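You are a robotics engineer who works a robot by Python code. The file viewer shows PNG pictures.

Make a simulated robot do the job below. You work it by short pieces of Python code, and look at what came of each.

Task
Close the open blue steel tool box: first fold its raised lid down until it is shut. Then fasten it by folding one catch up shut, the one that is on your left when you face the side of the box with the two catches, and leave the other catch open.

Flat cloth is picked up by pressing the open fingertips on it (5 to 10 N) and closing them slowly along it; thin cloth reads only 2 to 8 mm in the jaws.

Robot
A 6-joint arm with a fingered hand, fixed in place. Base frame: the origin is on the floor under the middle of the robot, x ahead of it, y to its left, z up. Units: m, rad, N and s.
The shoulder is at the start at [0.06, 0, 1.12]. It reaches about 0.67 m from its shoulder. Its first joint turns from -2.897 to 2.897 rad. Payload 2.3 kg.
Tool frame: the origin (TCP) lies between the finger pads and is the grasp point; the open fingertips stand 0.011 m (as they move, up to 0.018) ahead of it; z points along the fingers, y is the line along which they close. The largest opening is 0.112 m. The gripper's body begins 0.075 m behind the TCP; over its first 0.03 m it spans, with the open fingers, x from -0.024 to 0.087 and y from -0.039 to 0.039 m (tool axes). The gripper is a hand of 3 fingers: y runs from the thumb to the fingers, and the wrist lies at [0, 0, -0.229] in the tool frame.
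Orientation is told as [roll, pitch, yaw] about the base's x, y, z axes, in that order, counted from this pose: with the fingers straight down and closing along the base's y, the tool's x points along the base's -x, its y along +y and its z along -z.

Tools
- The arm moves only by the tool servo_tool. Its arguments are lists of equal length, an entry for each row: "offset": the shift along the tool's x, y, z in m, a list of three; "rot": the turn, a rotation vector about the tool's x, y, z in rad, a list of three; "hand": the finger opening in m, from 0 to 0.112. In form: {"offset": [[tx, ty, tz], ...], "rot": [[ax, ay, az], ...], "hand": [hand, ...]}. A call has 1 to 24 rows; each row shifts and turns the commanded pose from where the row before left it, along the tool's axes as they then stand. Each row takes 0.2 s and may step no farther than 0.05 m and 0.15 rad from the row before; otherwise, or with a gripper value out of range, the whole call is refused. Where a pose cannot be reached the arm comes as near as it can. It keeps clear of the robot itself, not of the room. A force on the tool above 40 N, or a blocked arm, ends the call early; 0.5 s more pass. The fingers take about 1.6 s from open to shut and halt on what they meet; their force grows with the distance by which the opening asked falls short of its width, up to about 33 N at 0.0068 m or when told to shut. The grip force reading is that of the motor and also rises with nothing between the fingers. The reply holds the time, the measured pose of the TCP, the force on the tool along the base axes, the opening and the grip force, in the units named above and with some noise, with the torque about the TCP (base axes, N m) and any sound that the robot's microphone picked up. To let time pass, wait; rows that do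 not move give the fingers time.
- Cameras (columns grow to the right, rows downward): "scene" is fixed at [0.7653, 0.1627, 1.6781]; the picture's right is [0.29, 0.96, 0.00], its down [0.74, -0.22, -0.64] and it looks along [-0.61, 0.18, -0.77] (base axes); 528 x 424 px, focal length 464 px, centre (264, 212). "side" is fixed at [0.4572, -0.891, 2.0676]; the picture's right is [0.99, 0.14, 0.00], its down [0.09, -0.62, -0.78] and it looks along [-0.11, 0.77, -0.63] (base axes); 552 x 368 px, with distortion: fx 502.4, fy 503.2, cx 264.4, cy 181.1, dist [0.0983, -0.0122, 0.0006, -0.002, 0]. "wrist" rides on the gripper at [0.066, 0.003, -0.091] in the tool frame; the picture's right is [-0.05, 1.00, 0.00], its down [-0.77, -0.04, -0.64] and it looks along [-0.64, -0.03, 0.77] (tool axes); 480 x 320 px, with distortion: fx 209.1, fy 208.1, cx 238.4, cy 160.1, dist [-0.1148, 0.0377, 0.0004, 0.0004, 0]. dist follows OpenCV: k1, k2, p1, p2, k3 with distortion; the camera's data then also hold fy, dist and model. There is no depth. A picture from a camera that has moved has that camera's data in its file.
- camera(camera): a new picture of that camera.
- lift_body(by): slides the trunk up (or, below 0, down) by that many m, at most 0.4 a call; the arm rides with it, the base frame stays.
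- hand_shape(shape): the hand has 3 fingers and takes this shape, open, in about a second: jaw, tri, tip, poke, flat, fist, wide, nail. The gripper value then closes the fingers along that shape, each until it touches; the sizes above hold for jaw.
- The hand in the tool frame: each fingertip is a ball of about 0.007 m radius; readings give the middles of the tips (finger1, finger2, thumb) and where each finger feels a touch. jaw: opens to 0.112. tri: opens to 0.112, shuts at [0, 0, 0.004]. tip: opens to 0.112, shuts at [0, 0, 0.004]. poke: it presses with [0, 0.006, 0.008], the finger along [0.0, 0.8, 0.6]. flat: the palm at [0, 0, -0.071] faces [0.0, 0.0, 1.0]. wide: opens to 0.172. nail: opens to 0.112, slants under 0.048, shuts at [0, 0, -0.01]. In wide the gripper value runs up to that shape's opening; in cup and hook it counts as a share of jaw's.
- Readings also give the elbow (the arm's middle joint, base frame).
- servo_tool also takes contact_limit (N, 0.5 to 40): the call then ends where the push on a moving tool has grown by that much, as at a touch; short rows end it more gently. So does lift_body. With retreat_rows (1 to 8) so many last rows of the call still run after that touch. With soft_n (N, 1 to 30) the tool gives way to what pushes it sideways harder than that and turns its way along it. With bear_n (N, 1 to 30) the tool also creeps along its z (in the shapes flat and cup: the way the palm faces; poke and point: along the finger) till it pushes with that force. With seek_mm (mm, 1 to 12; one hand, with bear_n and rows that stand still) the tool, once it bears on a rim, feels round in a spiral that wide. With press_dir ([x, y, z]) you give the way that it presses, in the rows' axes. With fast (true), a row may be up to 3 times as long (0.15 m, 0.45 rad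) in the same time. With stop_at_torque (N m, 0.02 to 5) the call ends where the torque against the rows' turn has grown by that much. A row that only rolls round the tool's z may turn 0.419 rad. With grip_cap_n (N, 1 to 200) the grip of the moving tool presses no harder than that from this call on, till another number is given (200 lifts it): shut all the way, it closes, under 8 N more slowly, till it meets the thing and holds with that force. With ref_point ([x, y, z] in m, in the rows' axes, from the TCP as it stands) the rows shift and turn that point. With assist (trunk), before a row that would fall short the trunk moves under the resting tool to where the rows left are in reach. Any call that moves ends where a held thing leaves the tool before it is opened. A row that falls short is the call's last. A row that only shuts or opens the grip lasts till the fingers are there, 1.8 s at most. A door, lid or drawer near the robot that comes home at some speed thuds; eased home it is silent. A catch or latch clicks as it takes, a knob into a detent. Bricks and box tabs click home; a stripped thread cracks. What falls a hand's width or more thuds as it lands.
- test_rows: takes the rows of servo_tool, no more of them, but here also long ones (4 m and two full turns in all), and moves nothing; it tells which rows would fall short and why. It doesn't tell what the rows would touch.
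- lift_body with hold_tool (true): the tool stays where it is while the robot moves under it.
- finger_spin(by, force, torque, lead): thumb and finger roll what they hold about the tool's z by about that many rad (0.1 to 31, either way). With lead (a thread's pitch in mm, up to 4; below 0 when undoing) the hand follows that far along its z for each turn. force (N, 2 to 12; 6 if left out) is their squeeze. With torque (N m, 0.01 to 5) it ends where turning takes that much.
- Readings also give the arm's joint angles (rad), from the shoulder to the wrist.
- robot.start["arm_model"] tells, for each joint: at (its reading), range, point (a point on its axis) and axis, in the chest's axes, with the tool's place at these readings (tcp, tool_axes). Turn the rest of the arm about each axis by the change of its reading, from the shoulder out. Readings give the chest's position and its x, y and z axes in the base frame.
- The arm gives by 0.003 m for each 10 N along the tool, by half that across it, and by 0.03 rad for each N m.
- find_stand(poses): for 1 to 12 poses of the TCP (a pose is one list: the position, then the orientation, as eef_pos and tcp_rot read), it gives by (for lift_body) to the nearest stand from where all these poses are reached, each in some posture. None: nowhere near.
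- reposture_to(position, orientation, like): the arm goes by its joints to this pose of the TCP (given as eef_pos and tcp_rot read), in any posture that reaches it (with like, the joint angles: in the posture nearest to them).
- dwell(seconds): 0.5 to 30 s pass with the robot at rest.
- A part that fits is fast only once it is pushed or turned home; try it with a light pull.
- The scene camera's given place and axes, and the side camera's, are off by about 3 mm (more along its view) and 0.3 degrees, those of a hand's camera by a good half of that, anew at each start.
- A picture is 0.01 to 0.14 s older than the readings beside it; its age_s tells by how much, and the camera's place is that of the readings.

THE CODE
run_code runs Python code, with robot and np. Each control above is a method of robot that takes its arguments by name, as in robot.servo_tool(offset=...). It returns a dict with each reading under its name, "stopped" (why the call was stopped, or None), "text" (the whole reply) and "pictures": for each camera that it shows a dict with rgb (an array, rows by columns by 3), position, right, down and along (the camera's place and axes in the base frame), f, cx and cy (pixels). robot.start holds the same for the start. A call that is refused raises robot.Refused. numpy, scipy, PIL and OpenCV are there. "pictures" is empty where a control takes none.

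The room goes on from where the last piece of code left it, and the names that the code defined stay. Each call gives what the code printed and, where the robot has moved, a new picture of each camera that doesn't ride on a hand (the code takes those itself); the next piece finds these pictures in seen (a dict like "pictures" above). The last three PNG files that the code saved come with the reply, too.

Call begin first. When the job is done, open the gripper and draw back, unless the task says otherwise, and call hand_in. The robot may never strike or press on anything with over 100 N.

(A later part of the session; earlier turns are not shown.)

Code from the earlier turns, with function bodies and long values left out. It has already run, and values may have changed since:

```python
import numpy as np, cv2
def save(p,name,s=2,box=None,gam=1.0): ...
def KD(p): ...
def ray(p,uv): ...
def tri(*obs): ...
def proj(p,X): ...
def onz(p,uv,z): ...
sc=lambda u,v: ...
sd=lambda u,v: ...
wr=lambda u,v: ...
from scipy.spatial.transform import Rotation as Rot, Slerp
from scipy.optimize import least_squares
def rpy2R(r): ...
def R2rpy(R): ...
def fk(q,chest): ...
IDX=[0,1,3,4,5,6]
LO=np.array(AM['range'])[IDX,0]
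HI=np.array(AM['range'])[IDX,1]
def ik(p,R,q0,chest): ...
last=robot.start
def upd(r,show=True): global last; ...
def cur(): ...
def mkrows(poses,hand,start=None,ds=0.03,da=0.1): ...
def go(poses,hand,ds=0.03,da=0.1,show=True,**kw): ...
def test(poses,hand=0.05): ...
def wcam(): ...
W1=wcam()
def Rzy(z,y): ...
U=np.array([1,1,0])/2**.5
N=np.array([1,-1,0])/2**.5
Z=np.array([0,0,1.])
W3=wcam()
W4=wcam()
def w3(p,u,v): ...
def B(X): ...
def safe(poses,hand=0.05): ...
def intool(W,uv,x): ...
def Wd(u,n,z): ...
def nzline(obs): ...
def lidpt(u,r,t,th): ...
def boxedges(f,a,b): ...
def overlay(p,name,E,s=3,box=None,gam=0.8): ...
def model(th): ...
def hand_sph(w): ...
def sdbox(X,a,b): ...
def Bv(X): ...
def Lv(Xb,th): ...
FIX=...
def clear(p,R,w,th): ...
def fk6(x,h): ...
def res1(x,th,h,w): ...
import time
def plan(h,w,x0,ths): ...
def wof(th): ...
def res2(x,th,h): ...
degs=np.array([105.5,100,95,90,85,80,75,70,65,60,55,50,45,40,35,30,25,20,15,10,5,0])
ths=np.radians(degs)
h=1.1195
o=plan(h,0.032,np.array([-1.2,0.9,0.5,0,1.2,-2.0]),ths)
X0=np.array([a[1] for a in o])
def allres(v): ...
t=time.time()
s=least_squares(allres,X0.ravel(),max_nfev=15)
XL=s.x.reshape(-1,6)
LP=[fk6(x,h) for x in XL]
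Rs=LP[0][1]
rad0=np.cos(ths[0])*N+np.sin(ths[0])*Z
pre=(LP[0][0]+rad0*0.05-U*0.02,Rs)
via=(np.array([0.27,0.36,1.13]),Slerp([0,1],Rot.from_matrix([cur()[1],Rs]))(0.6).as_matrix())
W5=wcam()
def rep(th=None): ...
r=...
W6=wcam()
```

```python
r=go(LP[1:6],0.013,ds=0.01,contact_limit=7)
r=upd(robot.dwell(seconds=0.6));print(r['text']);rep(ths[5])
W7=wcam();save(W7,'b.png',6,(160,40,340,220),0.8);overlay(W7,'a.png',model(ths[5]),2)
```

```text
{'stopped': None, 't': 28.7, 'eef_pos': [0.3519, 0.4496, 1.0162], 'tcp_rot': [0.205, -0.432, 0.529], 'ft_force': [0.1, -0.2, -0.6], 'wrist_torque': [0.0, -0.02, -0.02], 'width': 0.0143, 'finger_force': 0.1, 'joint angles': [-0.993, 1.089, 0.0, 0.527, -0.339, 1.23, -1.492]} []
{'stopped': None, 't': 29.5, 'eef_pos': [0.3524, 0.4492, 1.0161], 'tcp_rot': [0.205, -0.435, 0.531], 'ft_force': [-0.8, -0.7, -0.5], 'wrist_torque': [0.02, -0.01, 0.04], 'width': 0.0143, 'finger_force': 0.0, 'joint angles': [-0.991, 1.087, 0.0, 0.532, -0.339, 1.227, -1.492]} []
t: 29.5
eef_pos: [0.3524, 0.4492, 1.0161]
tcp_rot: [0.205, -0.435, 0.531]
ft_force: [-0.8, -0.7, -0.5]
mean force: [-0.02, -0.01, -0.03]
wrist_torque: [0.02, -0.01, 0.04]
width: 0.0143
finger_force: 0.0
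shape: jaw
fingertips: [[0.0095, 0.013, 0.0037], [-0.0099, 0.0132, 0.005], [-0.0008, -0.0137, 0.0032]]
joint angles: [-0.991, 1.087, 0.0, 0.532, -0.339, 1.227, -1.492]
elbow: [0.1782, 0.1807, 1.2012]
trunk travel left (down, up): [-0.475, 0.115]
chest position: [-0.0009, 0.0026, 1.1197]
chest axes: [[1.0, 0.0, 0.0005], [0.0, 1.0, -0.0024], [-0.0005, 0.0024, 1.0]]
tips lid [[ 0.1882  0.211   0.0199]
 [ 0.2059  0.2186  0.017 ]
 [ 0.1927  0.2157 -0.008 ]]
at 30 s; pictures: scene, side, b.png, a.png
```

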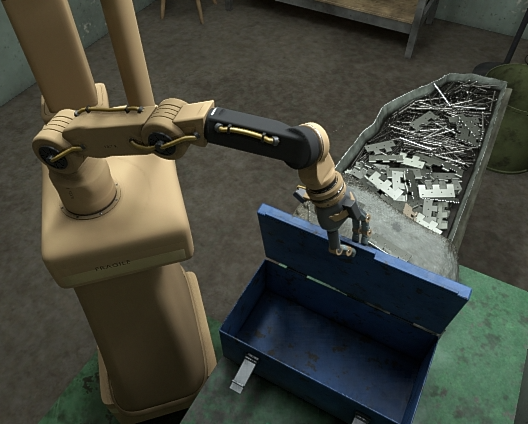

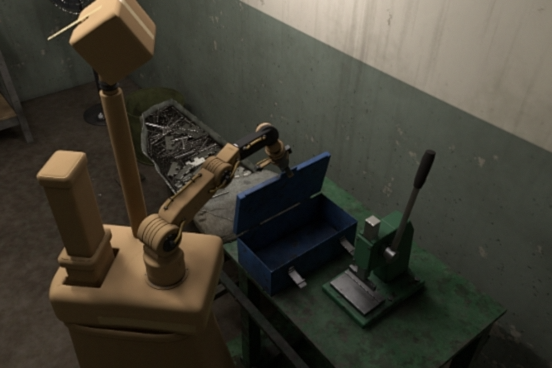

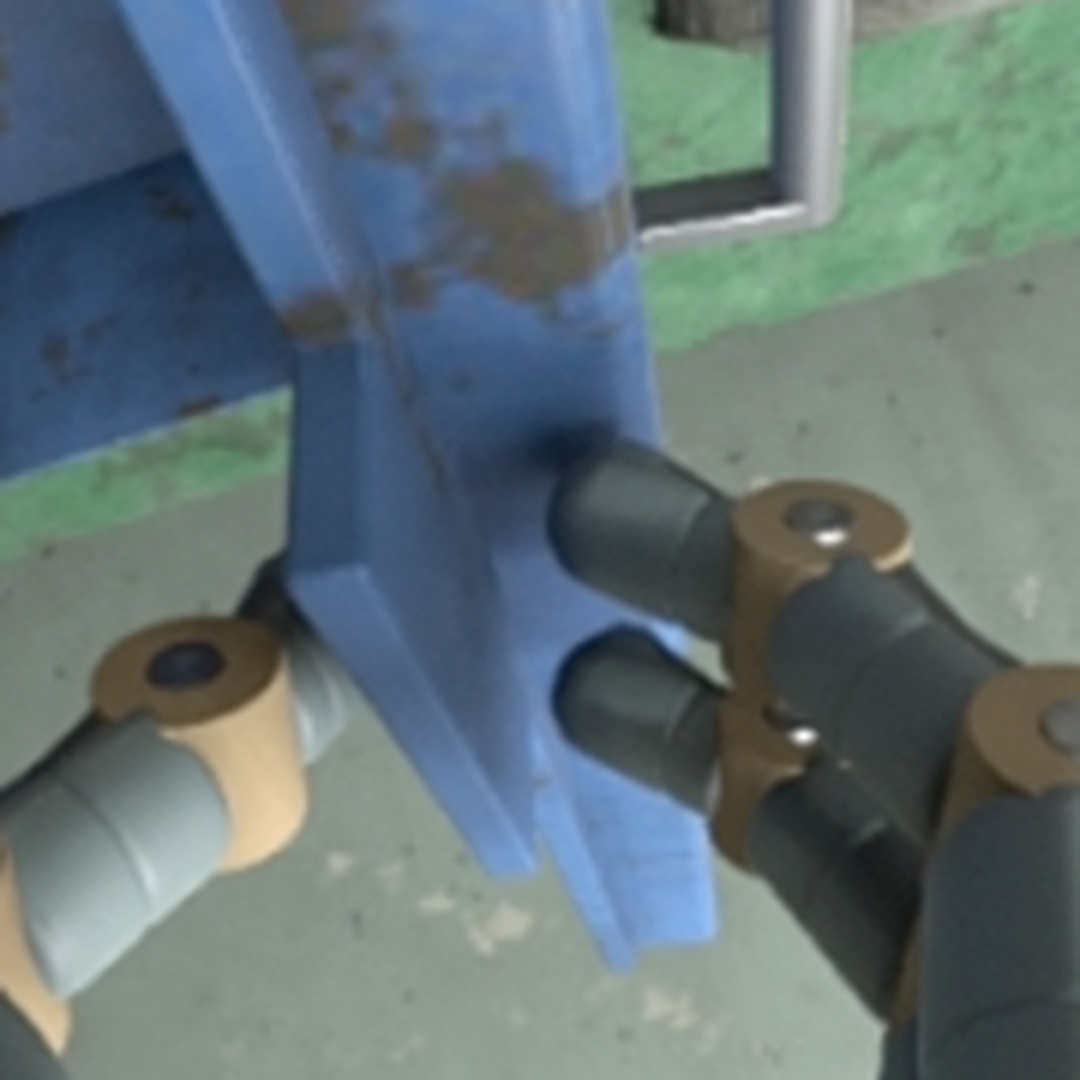

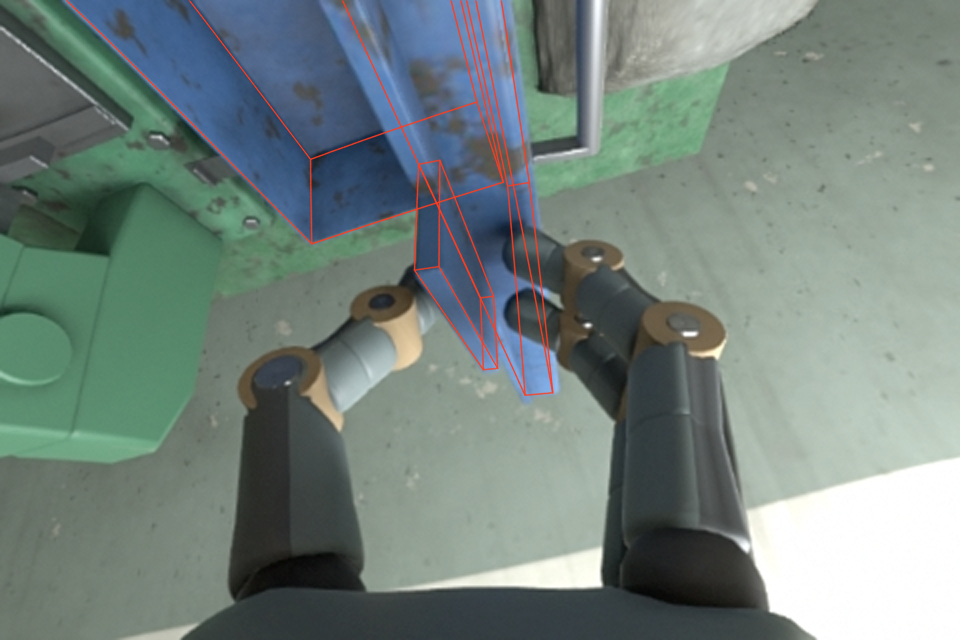

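```python
def seg(i,j):
    r=go(LP[i:j+1],[max(wof(t),0.013) for t in ths[i:j+1]],ds=0.01,contact_limit=7)
    r=upd(robot.dwell(seconds=0.6));print([l for l in r['text'].split('\n') if 'mean' in l or 'touch' in l]);rep(ths[j])
    W=wcam();save(W,'b.png',6,(160,40,340,220),0.8);overlay(W,'a.png',model(ths[j]),2);return W
W8=seg(6,12)
```

```text
{'stopped': None, 't': 35.0, 'eef_pos': [0.4324, 0.3716, 0.9599], 'tcp_rot': [0.653, -0.22, 0.331], 'ft_force': [0.5, -0.8, -1.6], 'wrist_torque': [0.02, 0.02, 0.02], 'width': 0.0311, 'finger_force': 0.1, 'joint angles': [-0.538, 1.321, 0.0, 0.438, 0.298, 1.323, -2.028]} ['touch: [-, -, [0.0007, -0.0168, 0.0018]]']
{'stopped': None, 't': 35.6, 'eef_pos': [0.4324, 0.3717, 0.9601], 'tcp_rot': [0.652, -0.22, 0.328], 'ft_force': [0.5, -0.5, -1.3], 'wrist_torque': [0.04, 0.01, 0.0], 'width': 0.0309, 'finger_force': 0.0, 'joint angles': [-0.538, 1.319, 0.0, 0.438, 0.298, 1.321, -2.028]} ['touch: [-, -, [0.0008, -0.0167, 0.0022]]']
['mean force: [0.29, -0.79, -1.25]', 'touch: [-, -, [0.0008, -0.0167, 0.0022]]']
tips lid [[ 0.1927  0.2041  0.0322]
 [ 0.2102  0.2128  0.0307]
 [ 0.1905  0.2148 -0.0114]]
at 36 s; pictures: scene, side, b.png, a.png
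```

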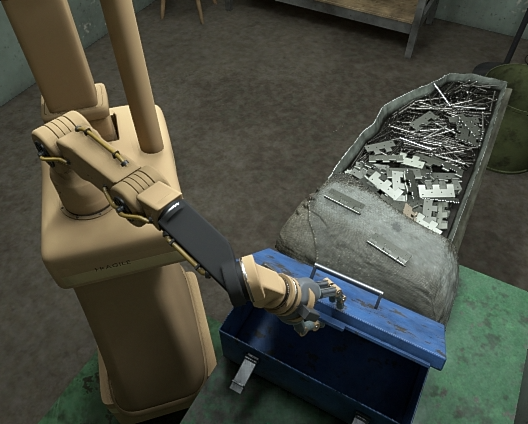

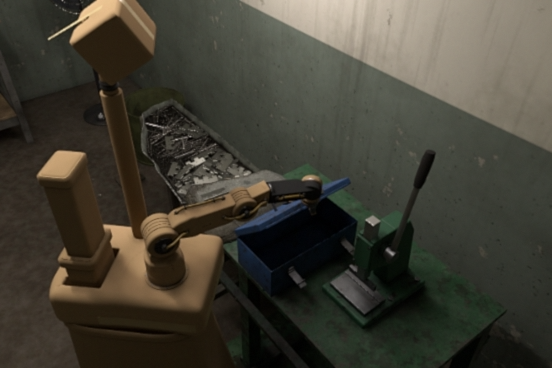

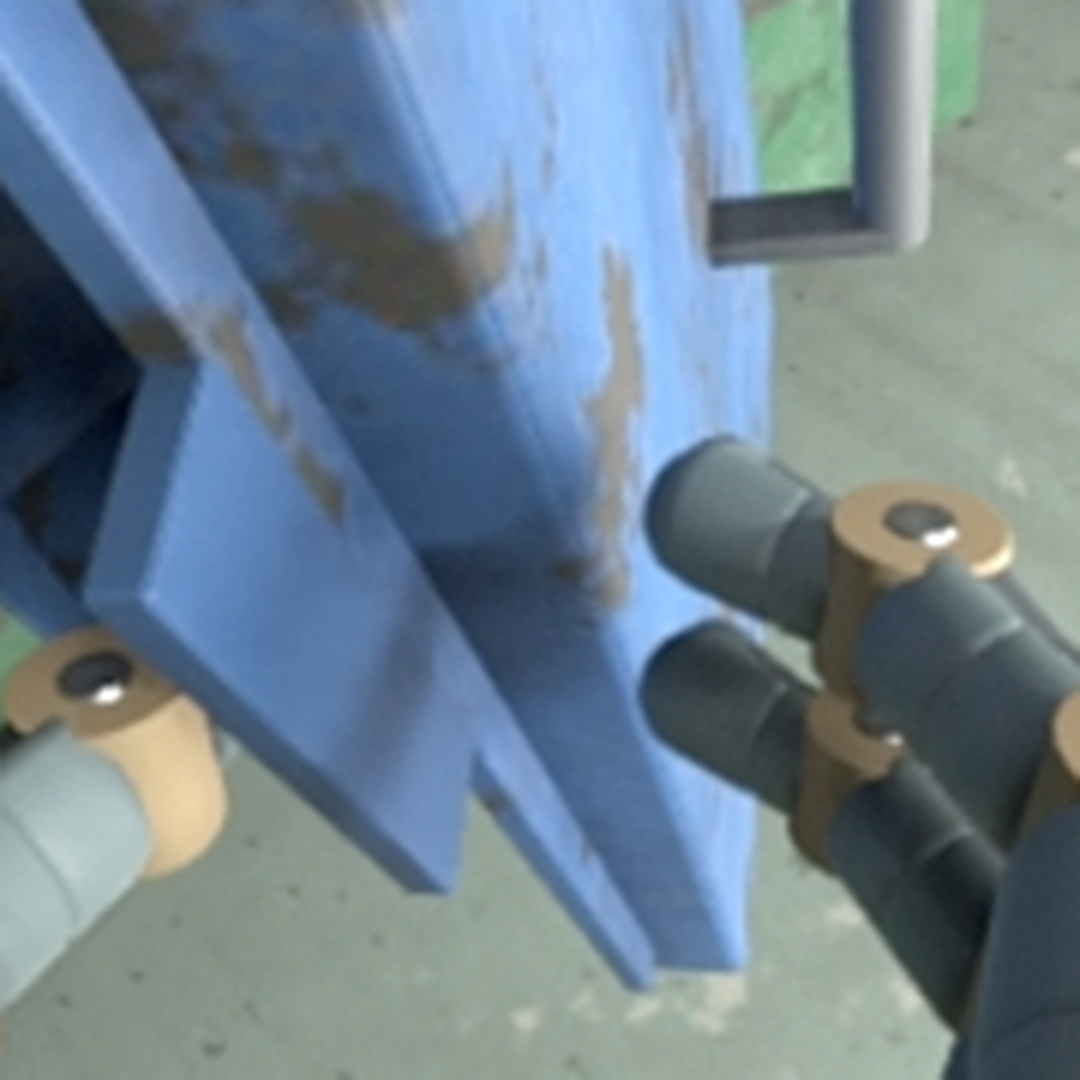

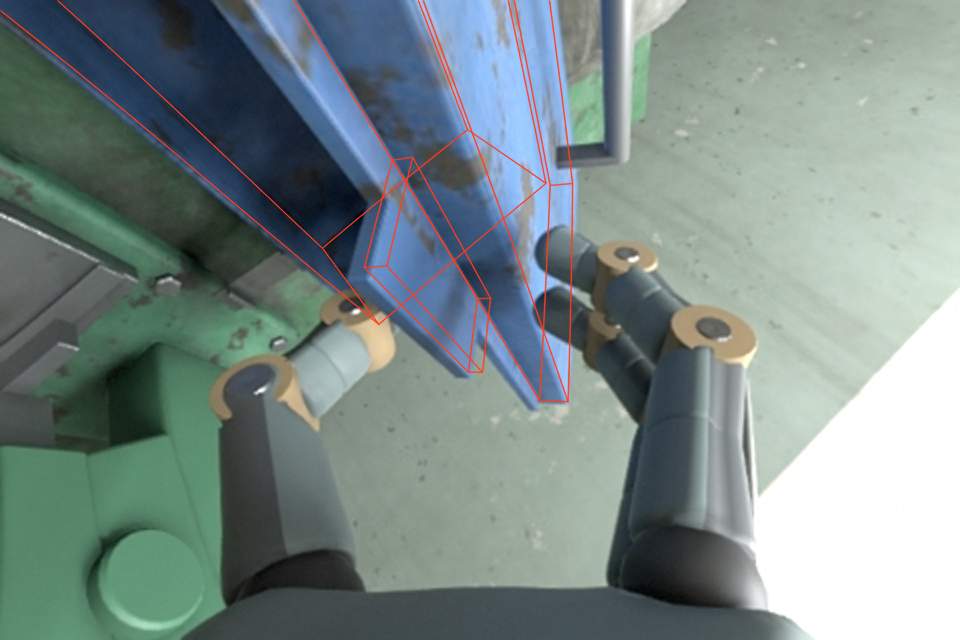

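```python
W9=seg(13,19)
```

```text
{'stopped': None, 't': 41.3, 'eef_pos': [0.4865, 0.324, 0.8517], 'tcp_rot': [1.14, 0.148, -0.261], 'ft_force': [0.3, -2.0, -2.7], 'wrist_torque': [0.0, -0.06, 0.02], 'width': 0.0306, 'finger_force': 0.1, 'joint angles': [-0.3, 1.696, 0.0, 0.585, 1.237, 1.091, -2.293]} ['touch: [-, -, [0.0024, -0.0168, 0.0011]]']
{'stopped': None, 't': 41.9, 'eef_pos': [0.4866, 0.3241, 0.852], 'tcp_rot': [1.14, 0.146, -0.261], 'ft_force': [0.6, -0.5, -2.3], 'wrist_torque': [0.03, -0.07, 0.05], 'width': 0.0306, 'finger_force': 0.1, 'joint angles': [-0.3, 1.695, 0.0, 0.585, 1.237, 1.091, -2.293]} ['touch: [-, -, [0.0016, -0.0167, 0.0011]]']
['mean force: [0.05, -1.03, -2.35]', 'touch: [-, -, [0.0016, -0.0167, 0.0011]]']
tips lid [[ 0.2064  0.2124  0.0339]
 [ 0.2168  0.2285  0.0295]
 [ 0.1917  0.218  -0.0082]]
at 42 s; pictures: scene, side, b.png, a.png
```

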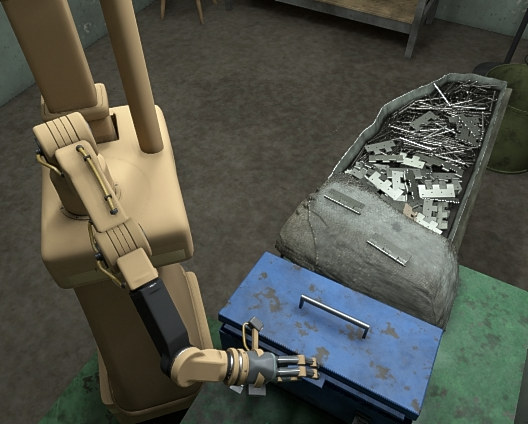

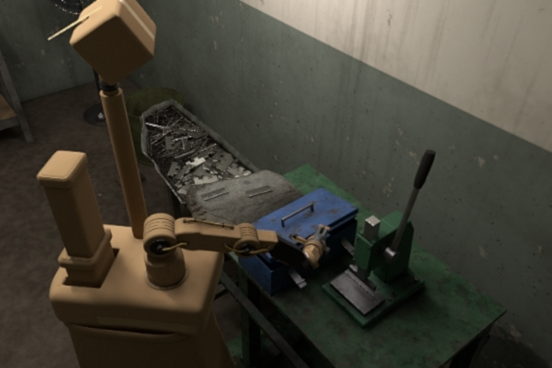

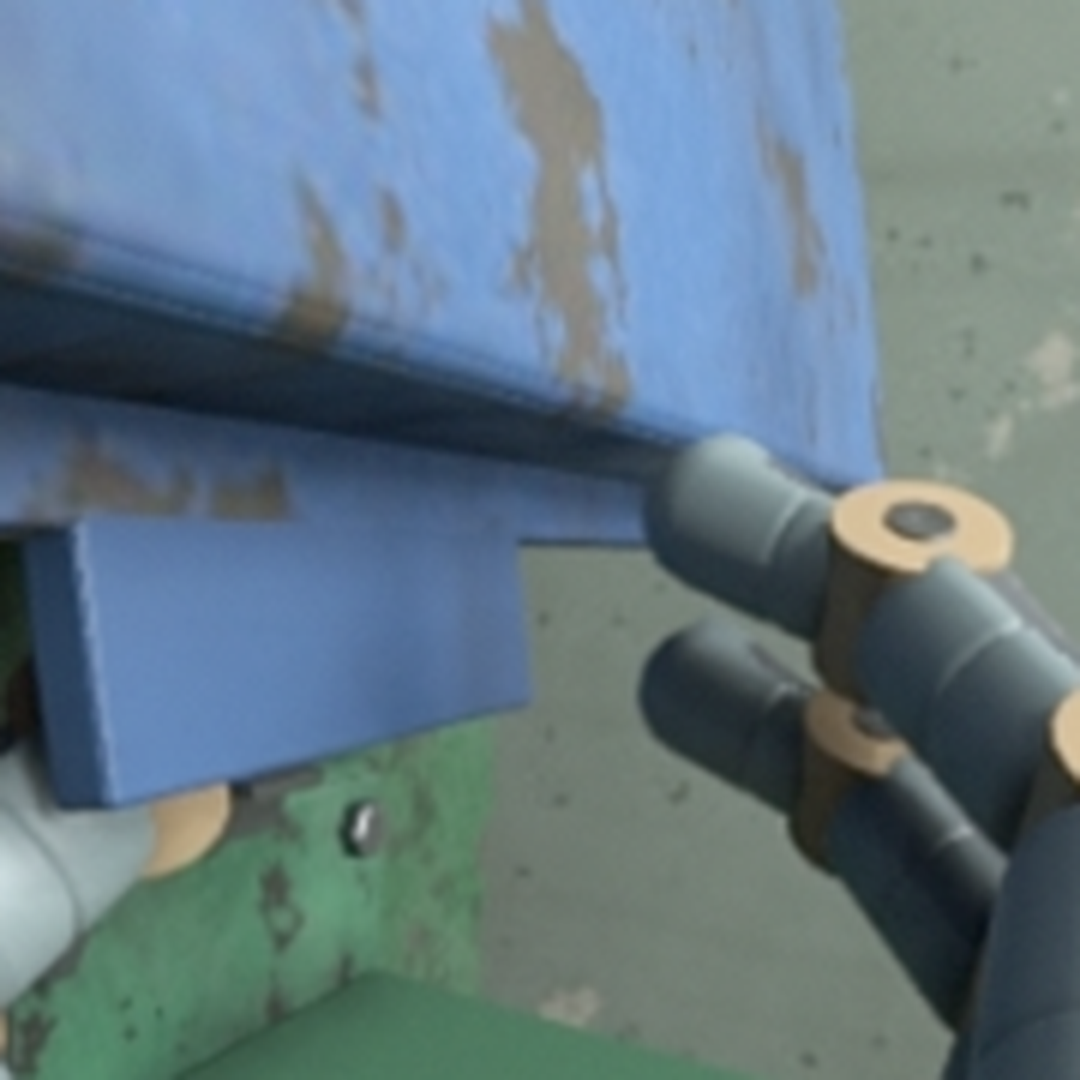

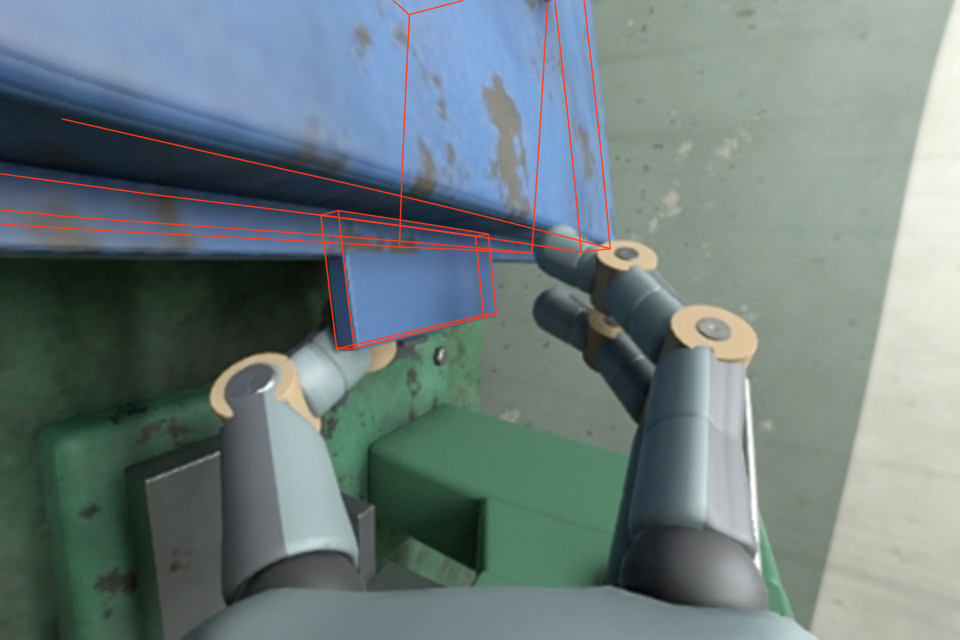

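```python
pe=(LP[21][0]-Z*0.004,LP[21][1])
if safe([LP[20],LP[21],pe]):
    r=go([LP[20],LP[21],pe],0.032,ds=0.0025,contact_limit=7)
    print(r['text'])
    r=upd(robot.dwell(seconds=0.6));print([l for l in r['text'].split('\n') if 'mean' in l or 'touch' in l]);rep(0)
    W10=wcam();overlay(W10,'a.png',model(0),2)
```

```text
{'stopped': None, 't': 46.2, 'eef_pos': [0.4885, 0.3217, 0.8084], 'tcp_rot': [1.183, 0.302, -0.462], 'ft_force': [0.4, -0.2, -0.2], 'wrist_torque': [0.03, 0.03, -0.02], 'width': 0.0311, 'finger_force': 0.0, 'joint angles': [-0.321, 1.841, 0.0, 0.567, 1.548, 1.005, -2.318]} []
t: 46.2
eef_pos: [0.4885, 0.3217, 0.8084]
tcp_rot: [1.183, 0.302, -0.462]
ft_force: [0.4, -0.2, -0.2]
wrist_torque: [0.03, 0.03, -0.02]
width: 0.0311
finger_force: 0.0
shape: jaw
fingertips: [[0.0101, 0.0222, 0.0039], [-0.01, 0.0222, 0.0042], [-0.0004, -0.0231, 0.0042]]
joint angles: [-0.321, 1.841, 0.0, 0.567, 1.548, 1.005, -2.318]
elbow: [0.259, 0.0659, 1.0305]
joints allow a turn about the tool's z of: [5.236, -0.698]
trunk travel left (down, up): [-0.475, 0.115]
chest position: [-0.0004, 0.0027, 1.1197]
chest axes: [[1.0, 0.0, 0.0001], [0.0, 1.0, -0.0017], [-0.0001, 0.0017, 1.0]]
{'stopped': None, 't': 46.8, 'eef_pos': [0.4884, 0.3217, 0.8084], 'tcp_rot': [1.182, 0.301, -0.461], 'ft_force': [-0.1, 0.1, 0.1], 'wrist_torque': [-0.01, 0.05, 0.0], 'width': 0.032, 'finger_force': 0.0, 'joint angles': [-0.321, 1.841, 0.0, 0.569, 1.55, 1.005, -2.318]} []
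['mean force: [0.33, 0.15, 0.09]']
tips lid [[ 0.2089  0.2109  0.0296]
 [ 0.2153  0.229   0.0235]
 [ 0.1921  0.214  -0.0137]]
at 47 s; pictures: scene, side, a.png
```

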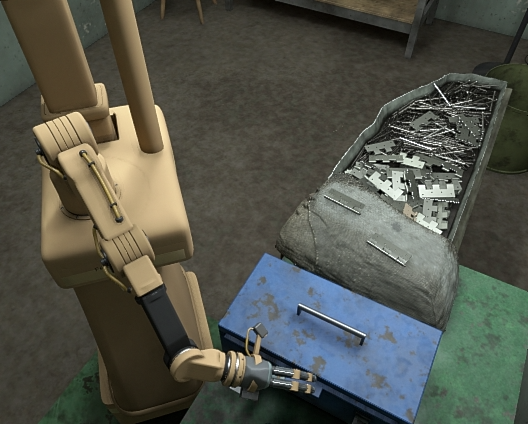

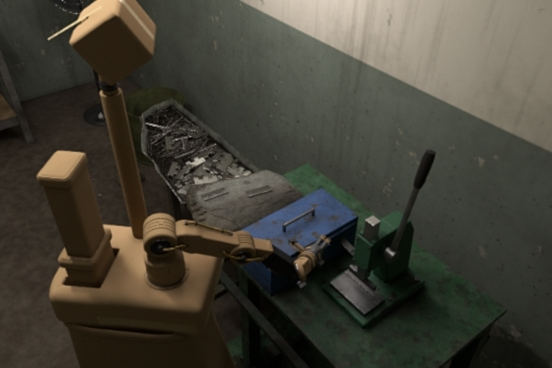

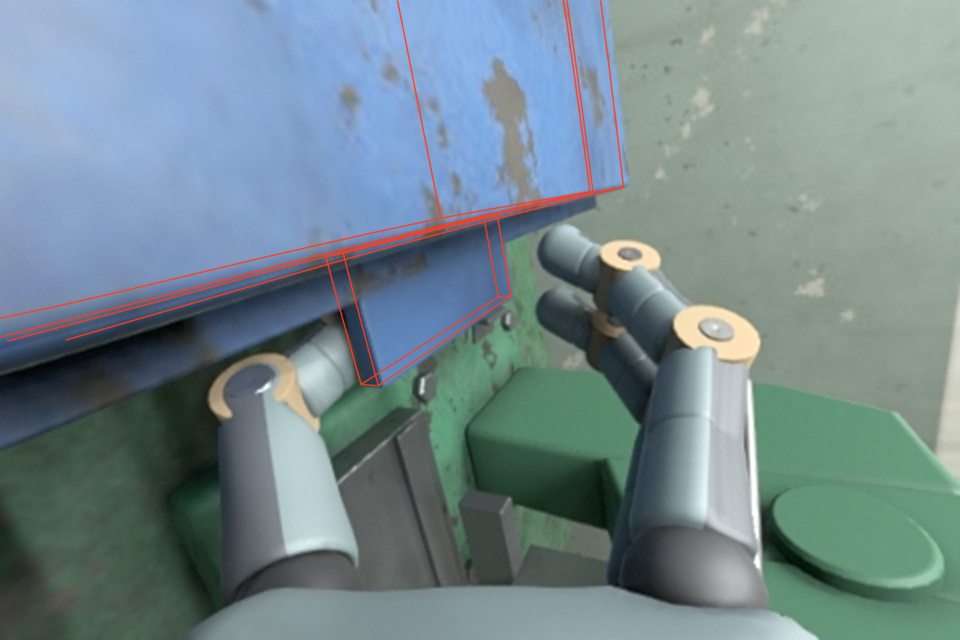

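```python
p,R=cur()
path=[(p+N*0.028-U*0.025,R),(p+N*0.035-U*0.06+Z*0.02,R),(p+N*0.035-U*0.07+Z*0.08,R)]
def pathclear(path,w,th=0,start=None):
    p0,R0_=start if start else cur()
    for p1,R1 in path:
        sl=Slerp([0,1],Rot.from_matrix([R0_,R1]));m={}
        for a in np.linspace(0,1,11):
            c,_=clear(p0+(p1-p0)*a,sl(a).as_matrix(),w,th)
            for k,v in c.items(): m[k]=min(m.get(k,9),round(float(v.min()),3))
        print({k:v for k,v in m.items() if v<0.04});p0,R0_=p1,R1
pathclear(path,0.032)
if safe(path):
    go(path,0.032,ds=0.01,contact_limit=5)
W11=wcam();overlay(W11,'a.png',model(0),2)
```

```text
{'body': 0.007, 'slab': 0.008, 'lip': 0.008, 'tab': 0.006, 'catchL': 0.03}
{'body': 0.035, 'slab': 0.026, 'lip': 0.031, 'tab': 0.013, 'catchL': 0.024}
{'lip': 0.036, 'tab': 0.033, 'catchL': 0.029}
{'stopped': None, 't': 52.8, 'eef_pos': [0.4633, 0.2461, 0.8889], 'tcp_rot': [1.182, 0.301, -0.461], 'ft_force': [-0.1, 0.5, -0.2], 'wrist_torque': [0.02, 0.02, 0.0], 'width': 0.032, 'finger_force': 0.0, 'joint angles': [-0.131, 1.278, 0.0, 1.484, 1.532, 1.241, -2.772]} []
at 53 s; pictures: scene, side, a.png
```

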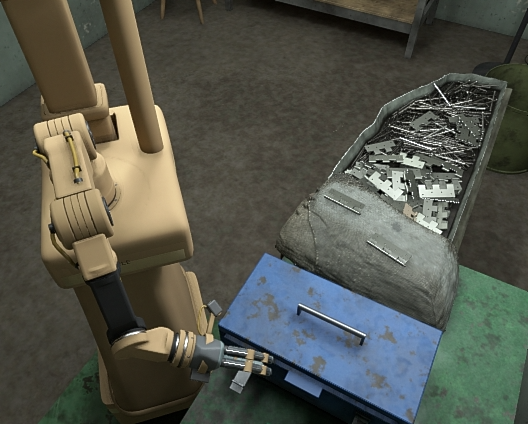

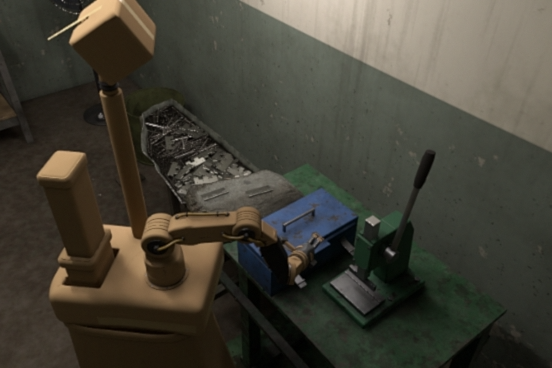

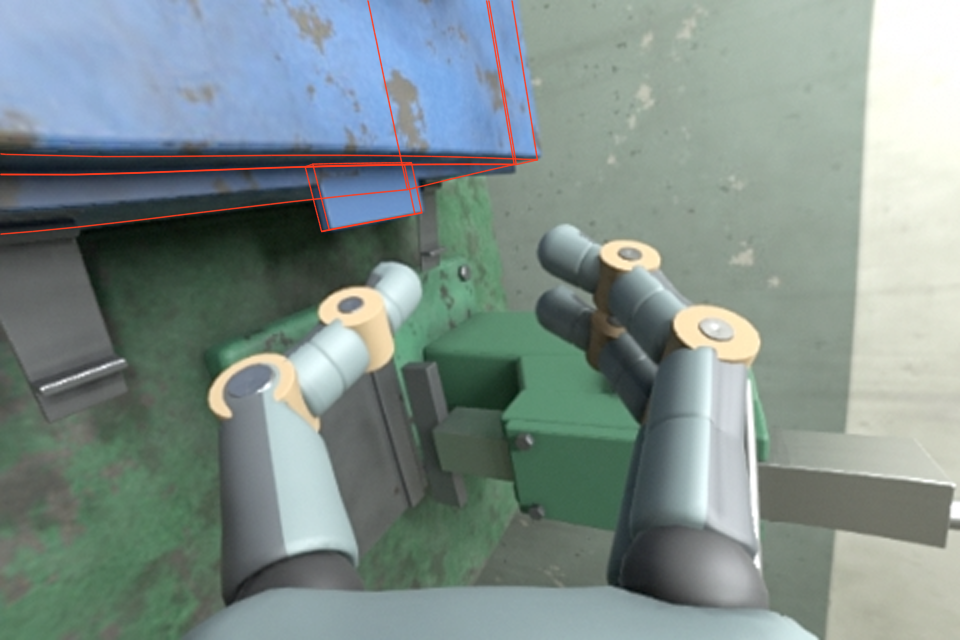

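```python
def w2(p,u,v): return (p,((u+.5)/2-.5,(v+.5)/2-.5))
for n,o in dict(ctipL=[w3(W3,630,333),w3(W4,673,297),w2(W11,48,421)],
 ctipR=[w3(W3,632,379),w3(W4,676,348),w2(W11,127,394)],
 hookL=[w3(W1,481,202),w3(W3,654,338),w3(W4,707,316),w2(W11,42,389)],
 hookR=[w3(W1,485,237),w3(W3,658,386),w3(W4,711,365),w2(W11,125,362)],
 plateR=[w3(W4,836,360),w2(W11,77,240)]).items():
    X,e=tri(*o);print(n,B(X),e)
r=upd(robot.hand_shape(shape='poke'));print(r['text'])
W12=wcam();save(W12,'a.png',2,gam=0.8)
Sa=robot.camera(camera='scene')['pictures']['scene']
save(Sa,'b.png',6,(160,290,330,424),0.8)
Da=robot.camera(camera='side')['pictures']['side']
save(Da,'c.png',7,(240,190,380,310),0.6)
```

```text
ctipL [0.0628 0.0761 0.7408] [0.0016 0.0009 0.0008]
ctipR [0.0872 0.0774 0.7436] [0.0016 0.0008 0.0008]
hookL [0.0628 0.0632 0.7513] [0.0006 0.0003 0.0002 0.0003]
hookR [0.0875 0.0635 0.7535] [0.0009 0.0004 0.0007 0.0004]
plateR [0.088  0.0142 0.7524] [0.0013 0.0013]
{'stopped': None, 't': 54.4, 'eef_pos': [0.4632, 0.2462, 0.8886], 'tcp_rot': [1.182, 0.302, -0.463], 'ft_force': [0.2, 0.0, -0.5], 'wrist_torque': [-0.01, 0.0, -0.01], 'width': 0.0001, 'finger_force': 0.1, 'joint angles': [-0.131, 1.279, 0.0, 1.484, 1.531, 1.241, -2.772]} []
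t: 54.4
eef_pos: [0.4632, 0.2462, 0.8886]
tcp_rot: [1.182, 0.302, -0.463]
ft_force: [0.2, 0.0, -0.5]
wrist_torque: [-0.01, 0.0, -0.01]
width: 0.0001
finger_force: 0.1
shape: poke
fingertips: [[0.0099, 0.0117, -0.015], [-0.0101, 0.0119, -0.0157], [-0.0001, 0.022, -0.0114]]
joint angles: [-0.131, 1.279, 0.0, 1.484, 1.531, 1.241, -2.772]
elbow: [0.2857, 0.0295, 1.1579]
trunk travel left (down, up): [-0.475, 0.115]
chest position: [-0.0001, 0.0015, 1.1198]
chest axes: [[1.0, 0.0, 0.0001], [0.0, 1.0, -0.0015], [-0.0001, 0.0015, 1.0]]
at 54 s; pictures: scene, side, a.png, b.png, c.png
```

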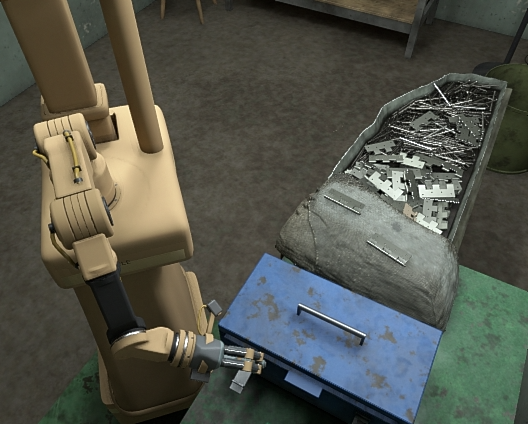

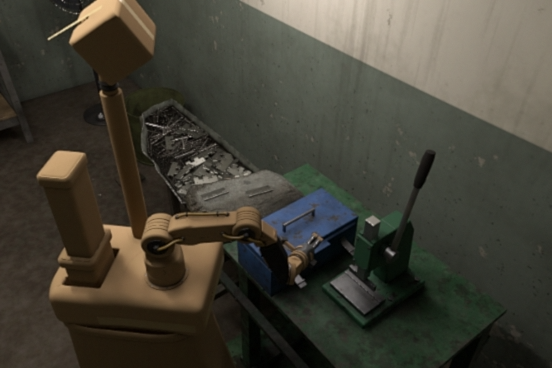

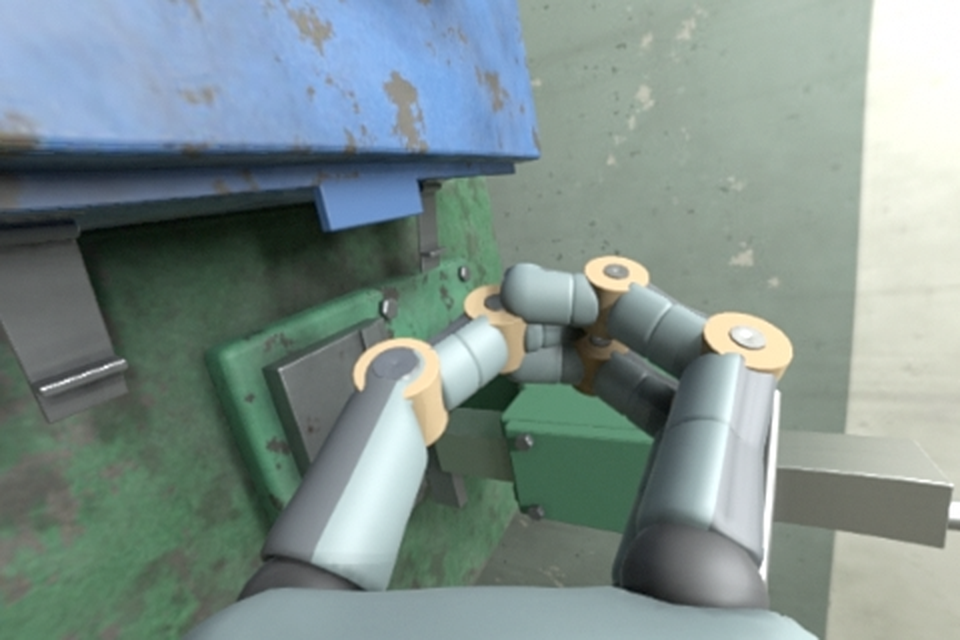

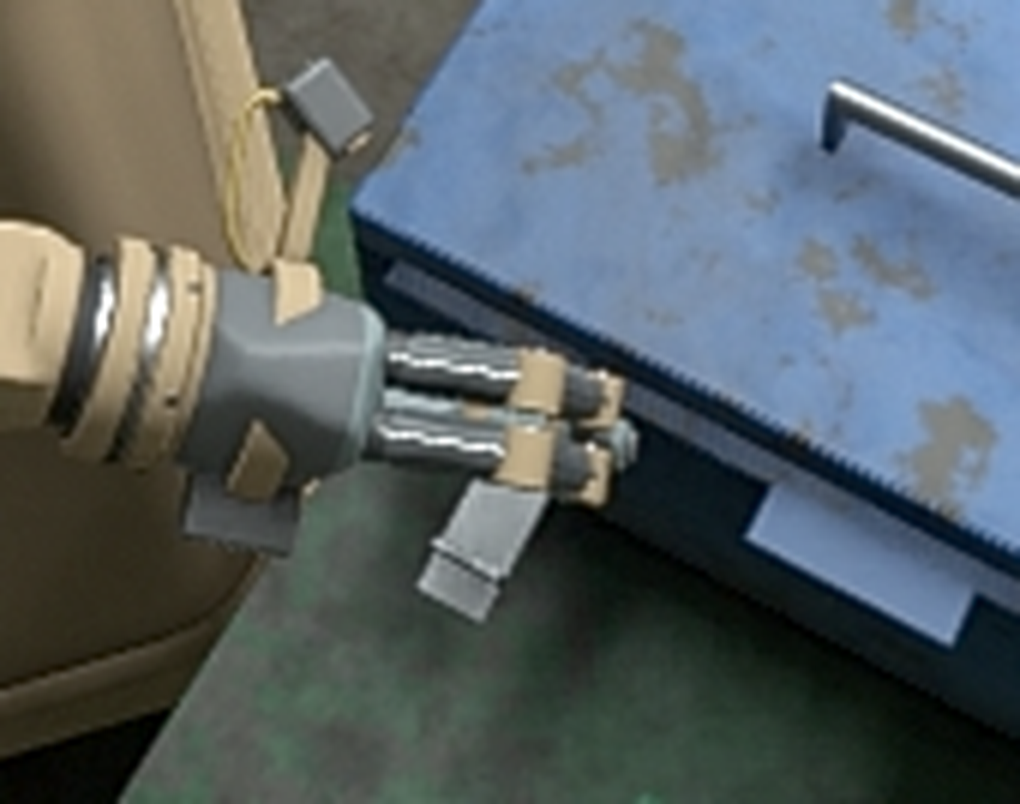

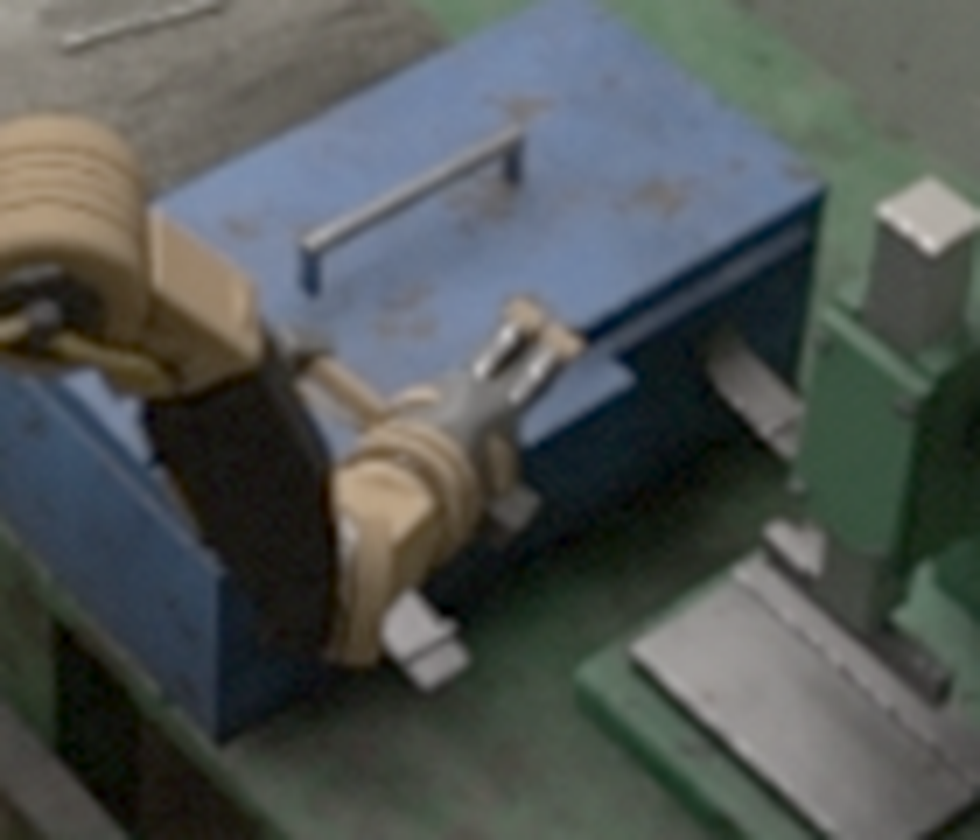

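```python
r=upd(robot.hand_shape(shape='jaw'));print(r['fingertips'])
HC=np.array([0.011,0.7555]);ph0=np.radians(-11)
def cpt(u,r,t,ph): return Wd(u,HC[0]+r*np.cos(ph)-t*np.sin(ph),HC[1]+r*np.sin(ph)+t*np.cos(ph))
def Cv(Xb,ph):
    n=Xb[:,1]-HC[0];z=Xb[:,2]-HC[1]
    return np.c_[Xb[:,0],n*np.cos(ph)+z*np.sin(ph),-n*np.sin(ph)+z*np.cos(ph)]
PL=((0.0625,0,-0.004),(0.0875,0.068,-0.001));HK=((0.0625,0.051,-0.002),(0.0875,0.054,0.008))
def cmodel(ph):
    f=lambda u,r,t:cpt(u,r,t,ph)
    return boxedges(f,*PL)+boxedges(f,*HK)
overlay(W11,'a.png',cmodel(ph0),8,(0,90,110,220));overlay(W4,'b.png',cmodel(ph0),8,(210,85,310,140))
WC=0.045
def clearc(p,R,w,ph):
    c,L=clear(p,R,w,0);S=hand_sph(w);C=Cv(Bv(p+S[:,:3]@R.T),ph)
    c.pop('catchL');c['plate']=sdbox(C,*PL)-S[:,3];c['hook']=sdbox(C,*HK)-S[:,3]
    return c,C
def res3(x,ph,h):
    p,R=fk6(x,h);c,C=clearc(p,R,WC,ph)
    r=[(C[0]-[0.075,0.053,-0.011])*[400,600,600]]
    m=np.ones(len(C))*0.010;m[15:]=0.03
    for k,v in c.items():
        mm=m.copy()
        if k in('plate','hook'): mm[0]=0;mm[1]=0.005
        elif k in('body','slab','lip'): mm[0]=0
        else: mm[:]=0.025
        r.append(np.maximum(mm-v,0)*300)
    r.append([max(0,0.5-abs(x[4]))*5, max(0,0.45-x[2])*5, max(0,x[1]-1.8)*5,max(0,0.012-C[5,2])*100,max(0,0.012-C[10,2])*100])
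    r.append(np.maximum(x-(HI-0.25),0)*10);r.append(np.maximum(LO+0.25-x,0)*10)
    return np.concatenate(r)
phs=np.radians([-16,0,15,30,45,60,75,90])
xn=np.array(last['joint angles'])[IDX]
for h in [1.1195,1.04]:
    x=xn.copy();print(h)
    for i,ph in enumerate(phs):
        xp=x.copy()
        x=least_squares(lambda y:np.r_[res3(y,ph,h),(y-xp)*(0.1 if i==0 else 0.5)],x,max_nfev=60).x
        p,R=fk6(x,h);c,C=clearc(p,R,WC,ph)
        print(round(np.degrees(ph)),x.round(2),round(np.linalg.norm(res3(x,ph,h)),2),'z',np.array([R[:,2]@U,R[:,2]@N,R[2,2]]).round(2),'y',np.array([R[:,1]@U,R[:,1]@N,R[2,1]]).round(2),C[5].round(3),C[10].round(3))
```

```text
{'stopped': None, 't': 55.3, 'eef_pos': [0.4632, 0.2462, 0.8886], 'tcp_rot': [1.182, 0.302, -0.463], 'ft_force': [-0.9, 0.0, 0.9], 'wrist_torque': [-0.05, -0.02, 0.02], 'width': 0.1113, 'finger_force': 0.0, 'joint angles': [-0.131, 1.279, 0.0, 1.482, 1.531, 1.241, -2.772]} []
[[0.0104, 0.06, 0.0052], [-0.0102, 0.0602, 0.0046], [-0.0003, -0.06, 0.0051]]
1.1195
-16 [-0.08  1.85  1.22  1.88  1.43 -2.53] 1.56 z [ 0.94 -0.12 -0.31] y [0.28 0.8  0.53] [0.092 0.082 0.037] [0.088 0.097 0.025]
0 [ 0.    1.84  1.05  1.52  1.41 -2.71] 1.15 z [ 0.9  -0.33 -0.28] y [0.41 0.45 0.8 ] [0.097 0.071 0.041] [0.1   0.088 0.03 ]
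15 [ 0.03  1.82  0.94  1.29  1.43 -2.76] 0.65 z [ 0.84 -0.46 -0.28] y [0.41 0.22 0.89] [0.095 0.072 0.042] [0.102 0.086 0.03 ]
30 [ 0.03  1.81  0.84  1.13  1.49 -2.75] 0.08 z [ 0.78 -0.55 -0.28] y [0.39 0.09 0.92] [0.093 0.079 0.04 ] [0.103 0.09  0.026]
45 [ 0.03  1.78  0.87  1.1   1.54 -2.74] 0.0 z [ 0.78 -0.58 -0.25] y [0.39 0.13 0.91] [0.093 0.093 0.03 ] [0.103 0.1   0.014]
60 [-0.01  1.7   0.86  0.95  1.52 -2.75] 0.01 z [ 0.67 -0.66 -0.33] y [ 0.39 -0.06  0.92] [0.091 0.096 0.027] [0.104 0.1   0.012]
75 [-0.08  1.62  0.85  0.8   1.49 -2.75] 0.01 z [ 0.54 -0.72 -0.44] y [ 0.35 -0.28  0.89] [0.088 0.099 0.025] [0.103 0.1   0.012]
90 [-0.16  1.54  0.86  0.66  1.45 -2.75] 0.01 z [ 0.41 -0.73 -0.55] y [ 0.28 -0.47  0.84] [0.083 0.102 0.022] [0.1   0.102 0.012]
1.04
-16 [ 0.03  1.81  1.2   1.49  1.82 -2.76] 0.28 z [ 0.96 -0.27 -0.  ] y [0.2  0.72 0.66] [0.085 0.075 0.044] [0.089 0.091 0.033]
0 [ 0.06  1.81  1.11  1.36  1.84 -2.75] 0.09 z [ 0.94 -0.34  0.03] y [0.21 0.66 0.72] [0.085 0.085 0.038] [0.09  0.099 0.025]
15 [ 0.07  1.77  1.12  1.32  1.87 -2.75] 0.0 z [ 0.93 -0.37  0.06] y [0.21 0.65 0.73] [0.085 0.097 0.029] [0.091 0.106 0.012]
30 [ 0.08  1.67  1.06  1.13  1.79 -2.75] 0.01 z [ 0.84 -0.54 -0.03] y [0.3  0.43 0.85] [0.088 0.096 0.028] [0.097 0.104 0.012]
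45 [ 0.05  1.57  1.03  0.97  1.74 -2.75] 0.01 z [ 0.74 -0.66 -0.14] y [0.34 0.19 0.92] [0.089 0.097 0.027] [0.101 0.102 0.012]
60 [ 0.    1.47  1.    0.82  1.7  -2.75] 0.01 z [ 0.62 -0.74 -0.26] y [ 0.34 -0.04  0.94] [0.088 0.098 0.026] [0.102 0.101 0.012]
75 [-0.06  1.39  0.99  0.68  1.66 -2.75] 0.01 z [ 0.5  -0.78 -0.39] y [ 0.31 -0.26  0.92] [0.085 0.101 0.024] [0.101 0.102 0.012]
90 [-0.15  1.31  0.98  0.55  1.61 -2.75] 0.01 z [ 0.37 -0.77 -0.52] y [ 0.23 -0.46  0.86] [0.08  0.104 0.021] [0.098 0.103 0.012]
at 55 s; pictures: scene, side, a.png, b.png
```

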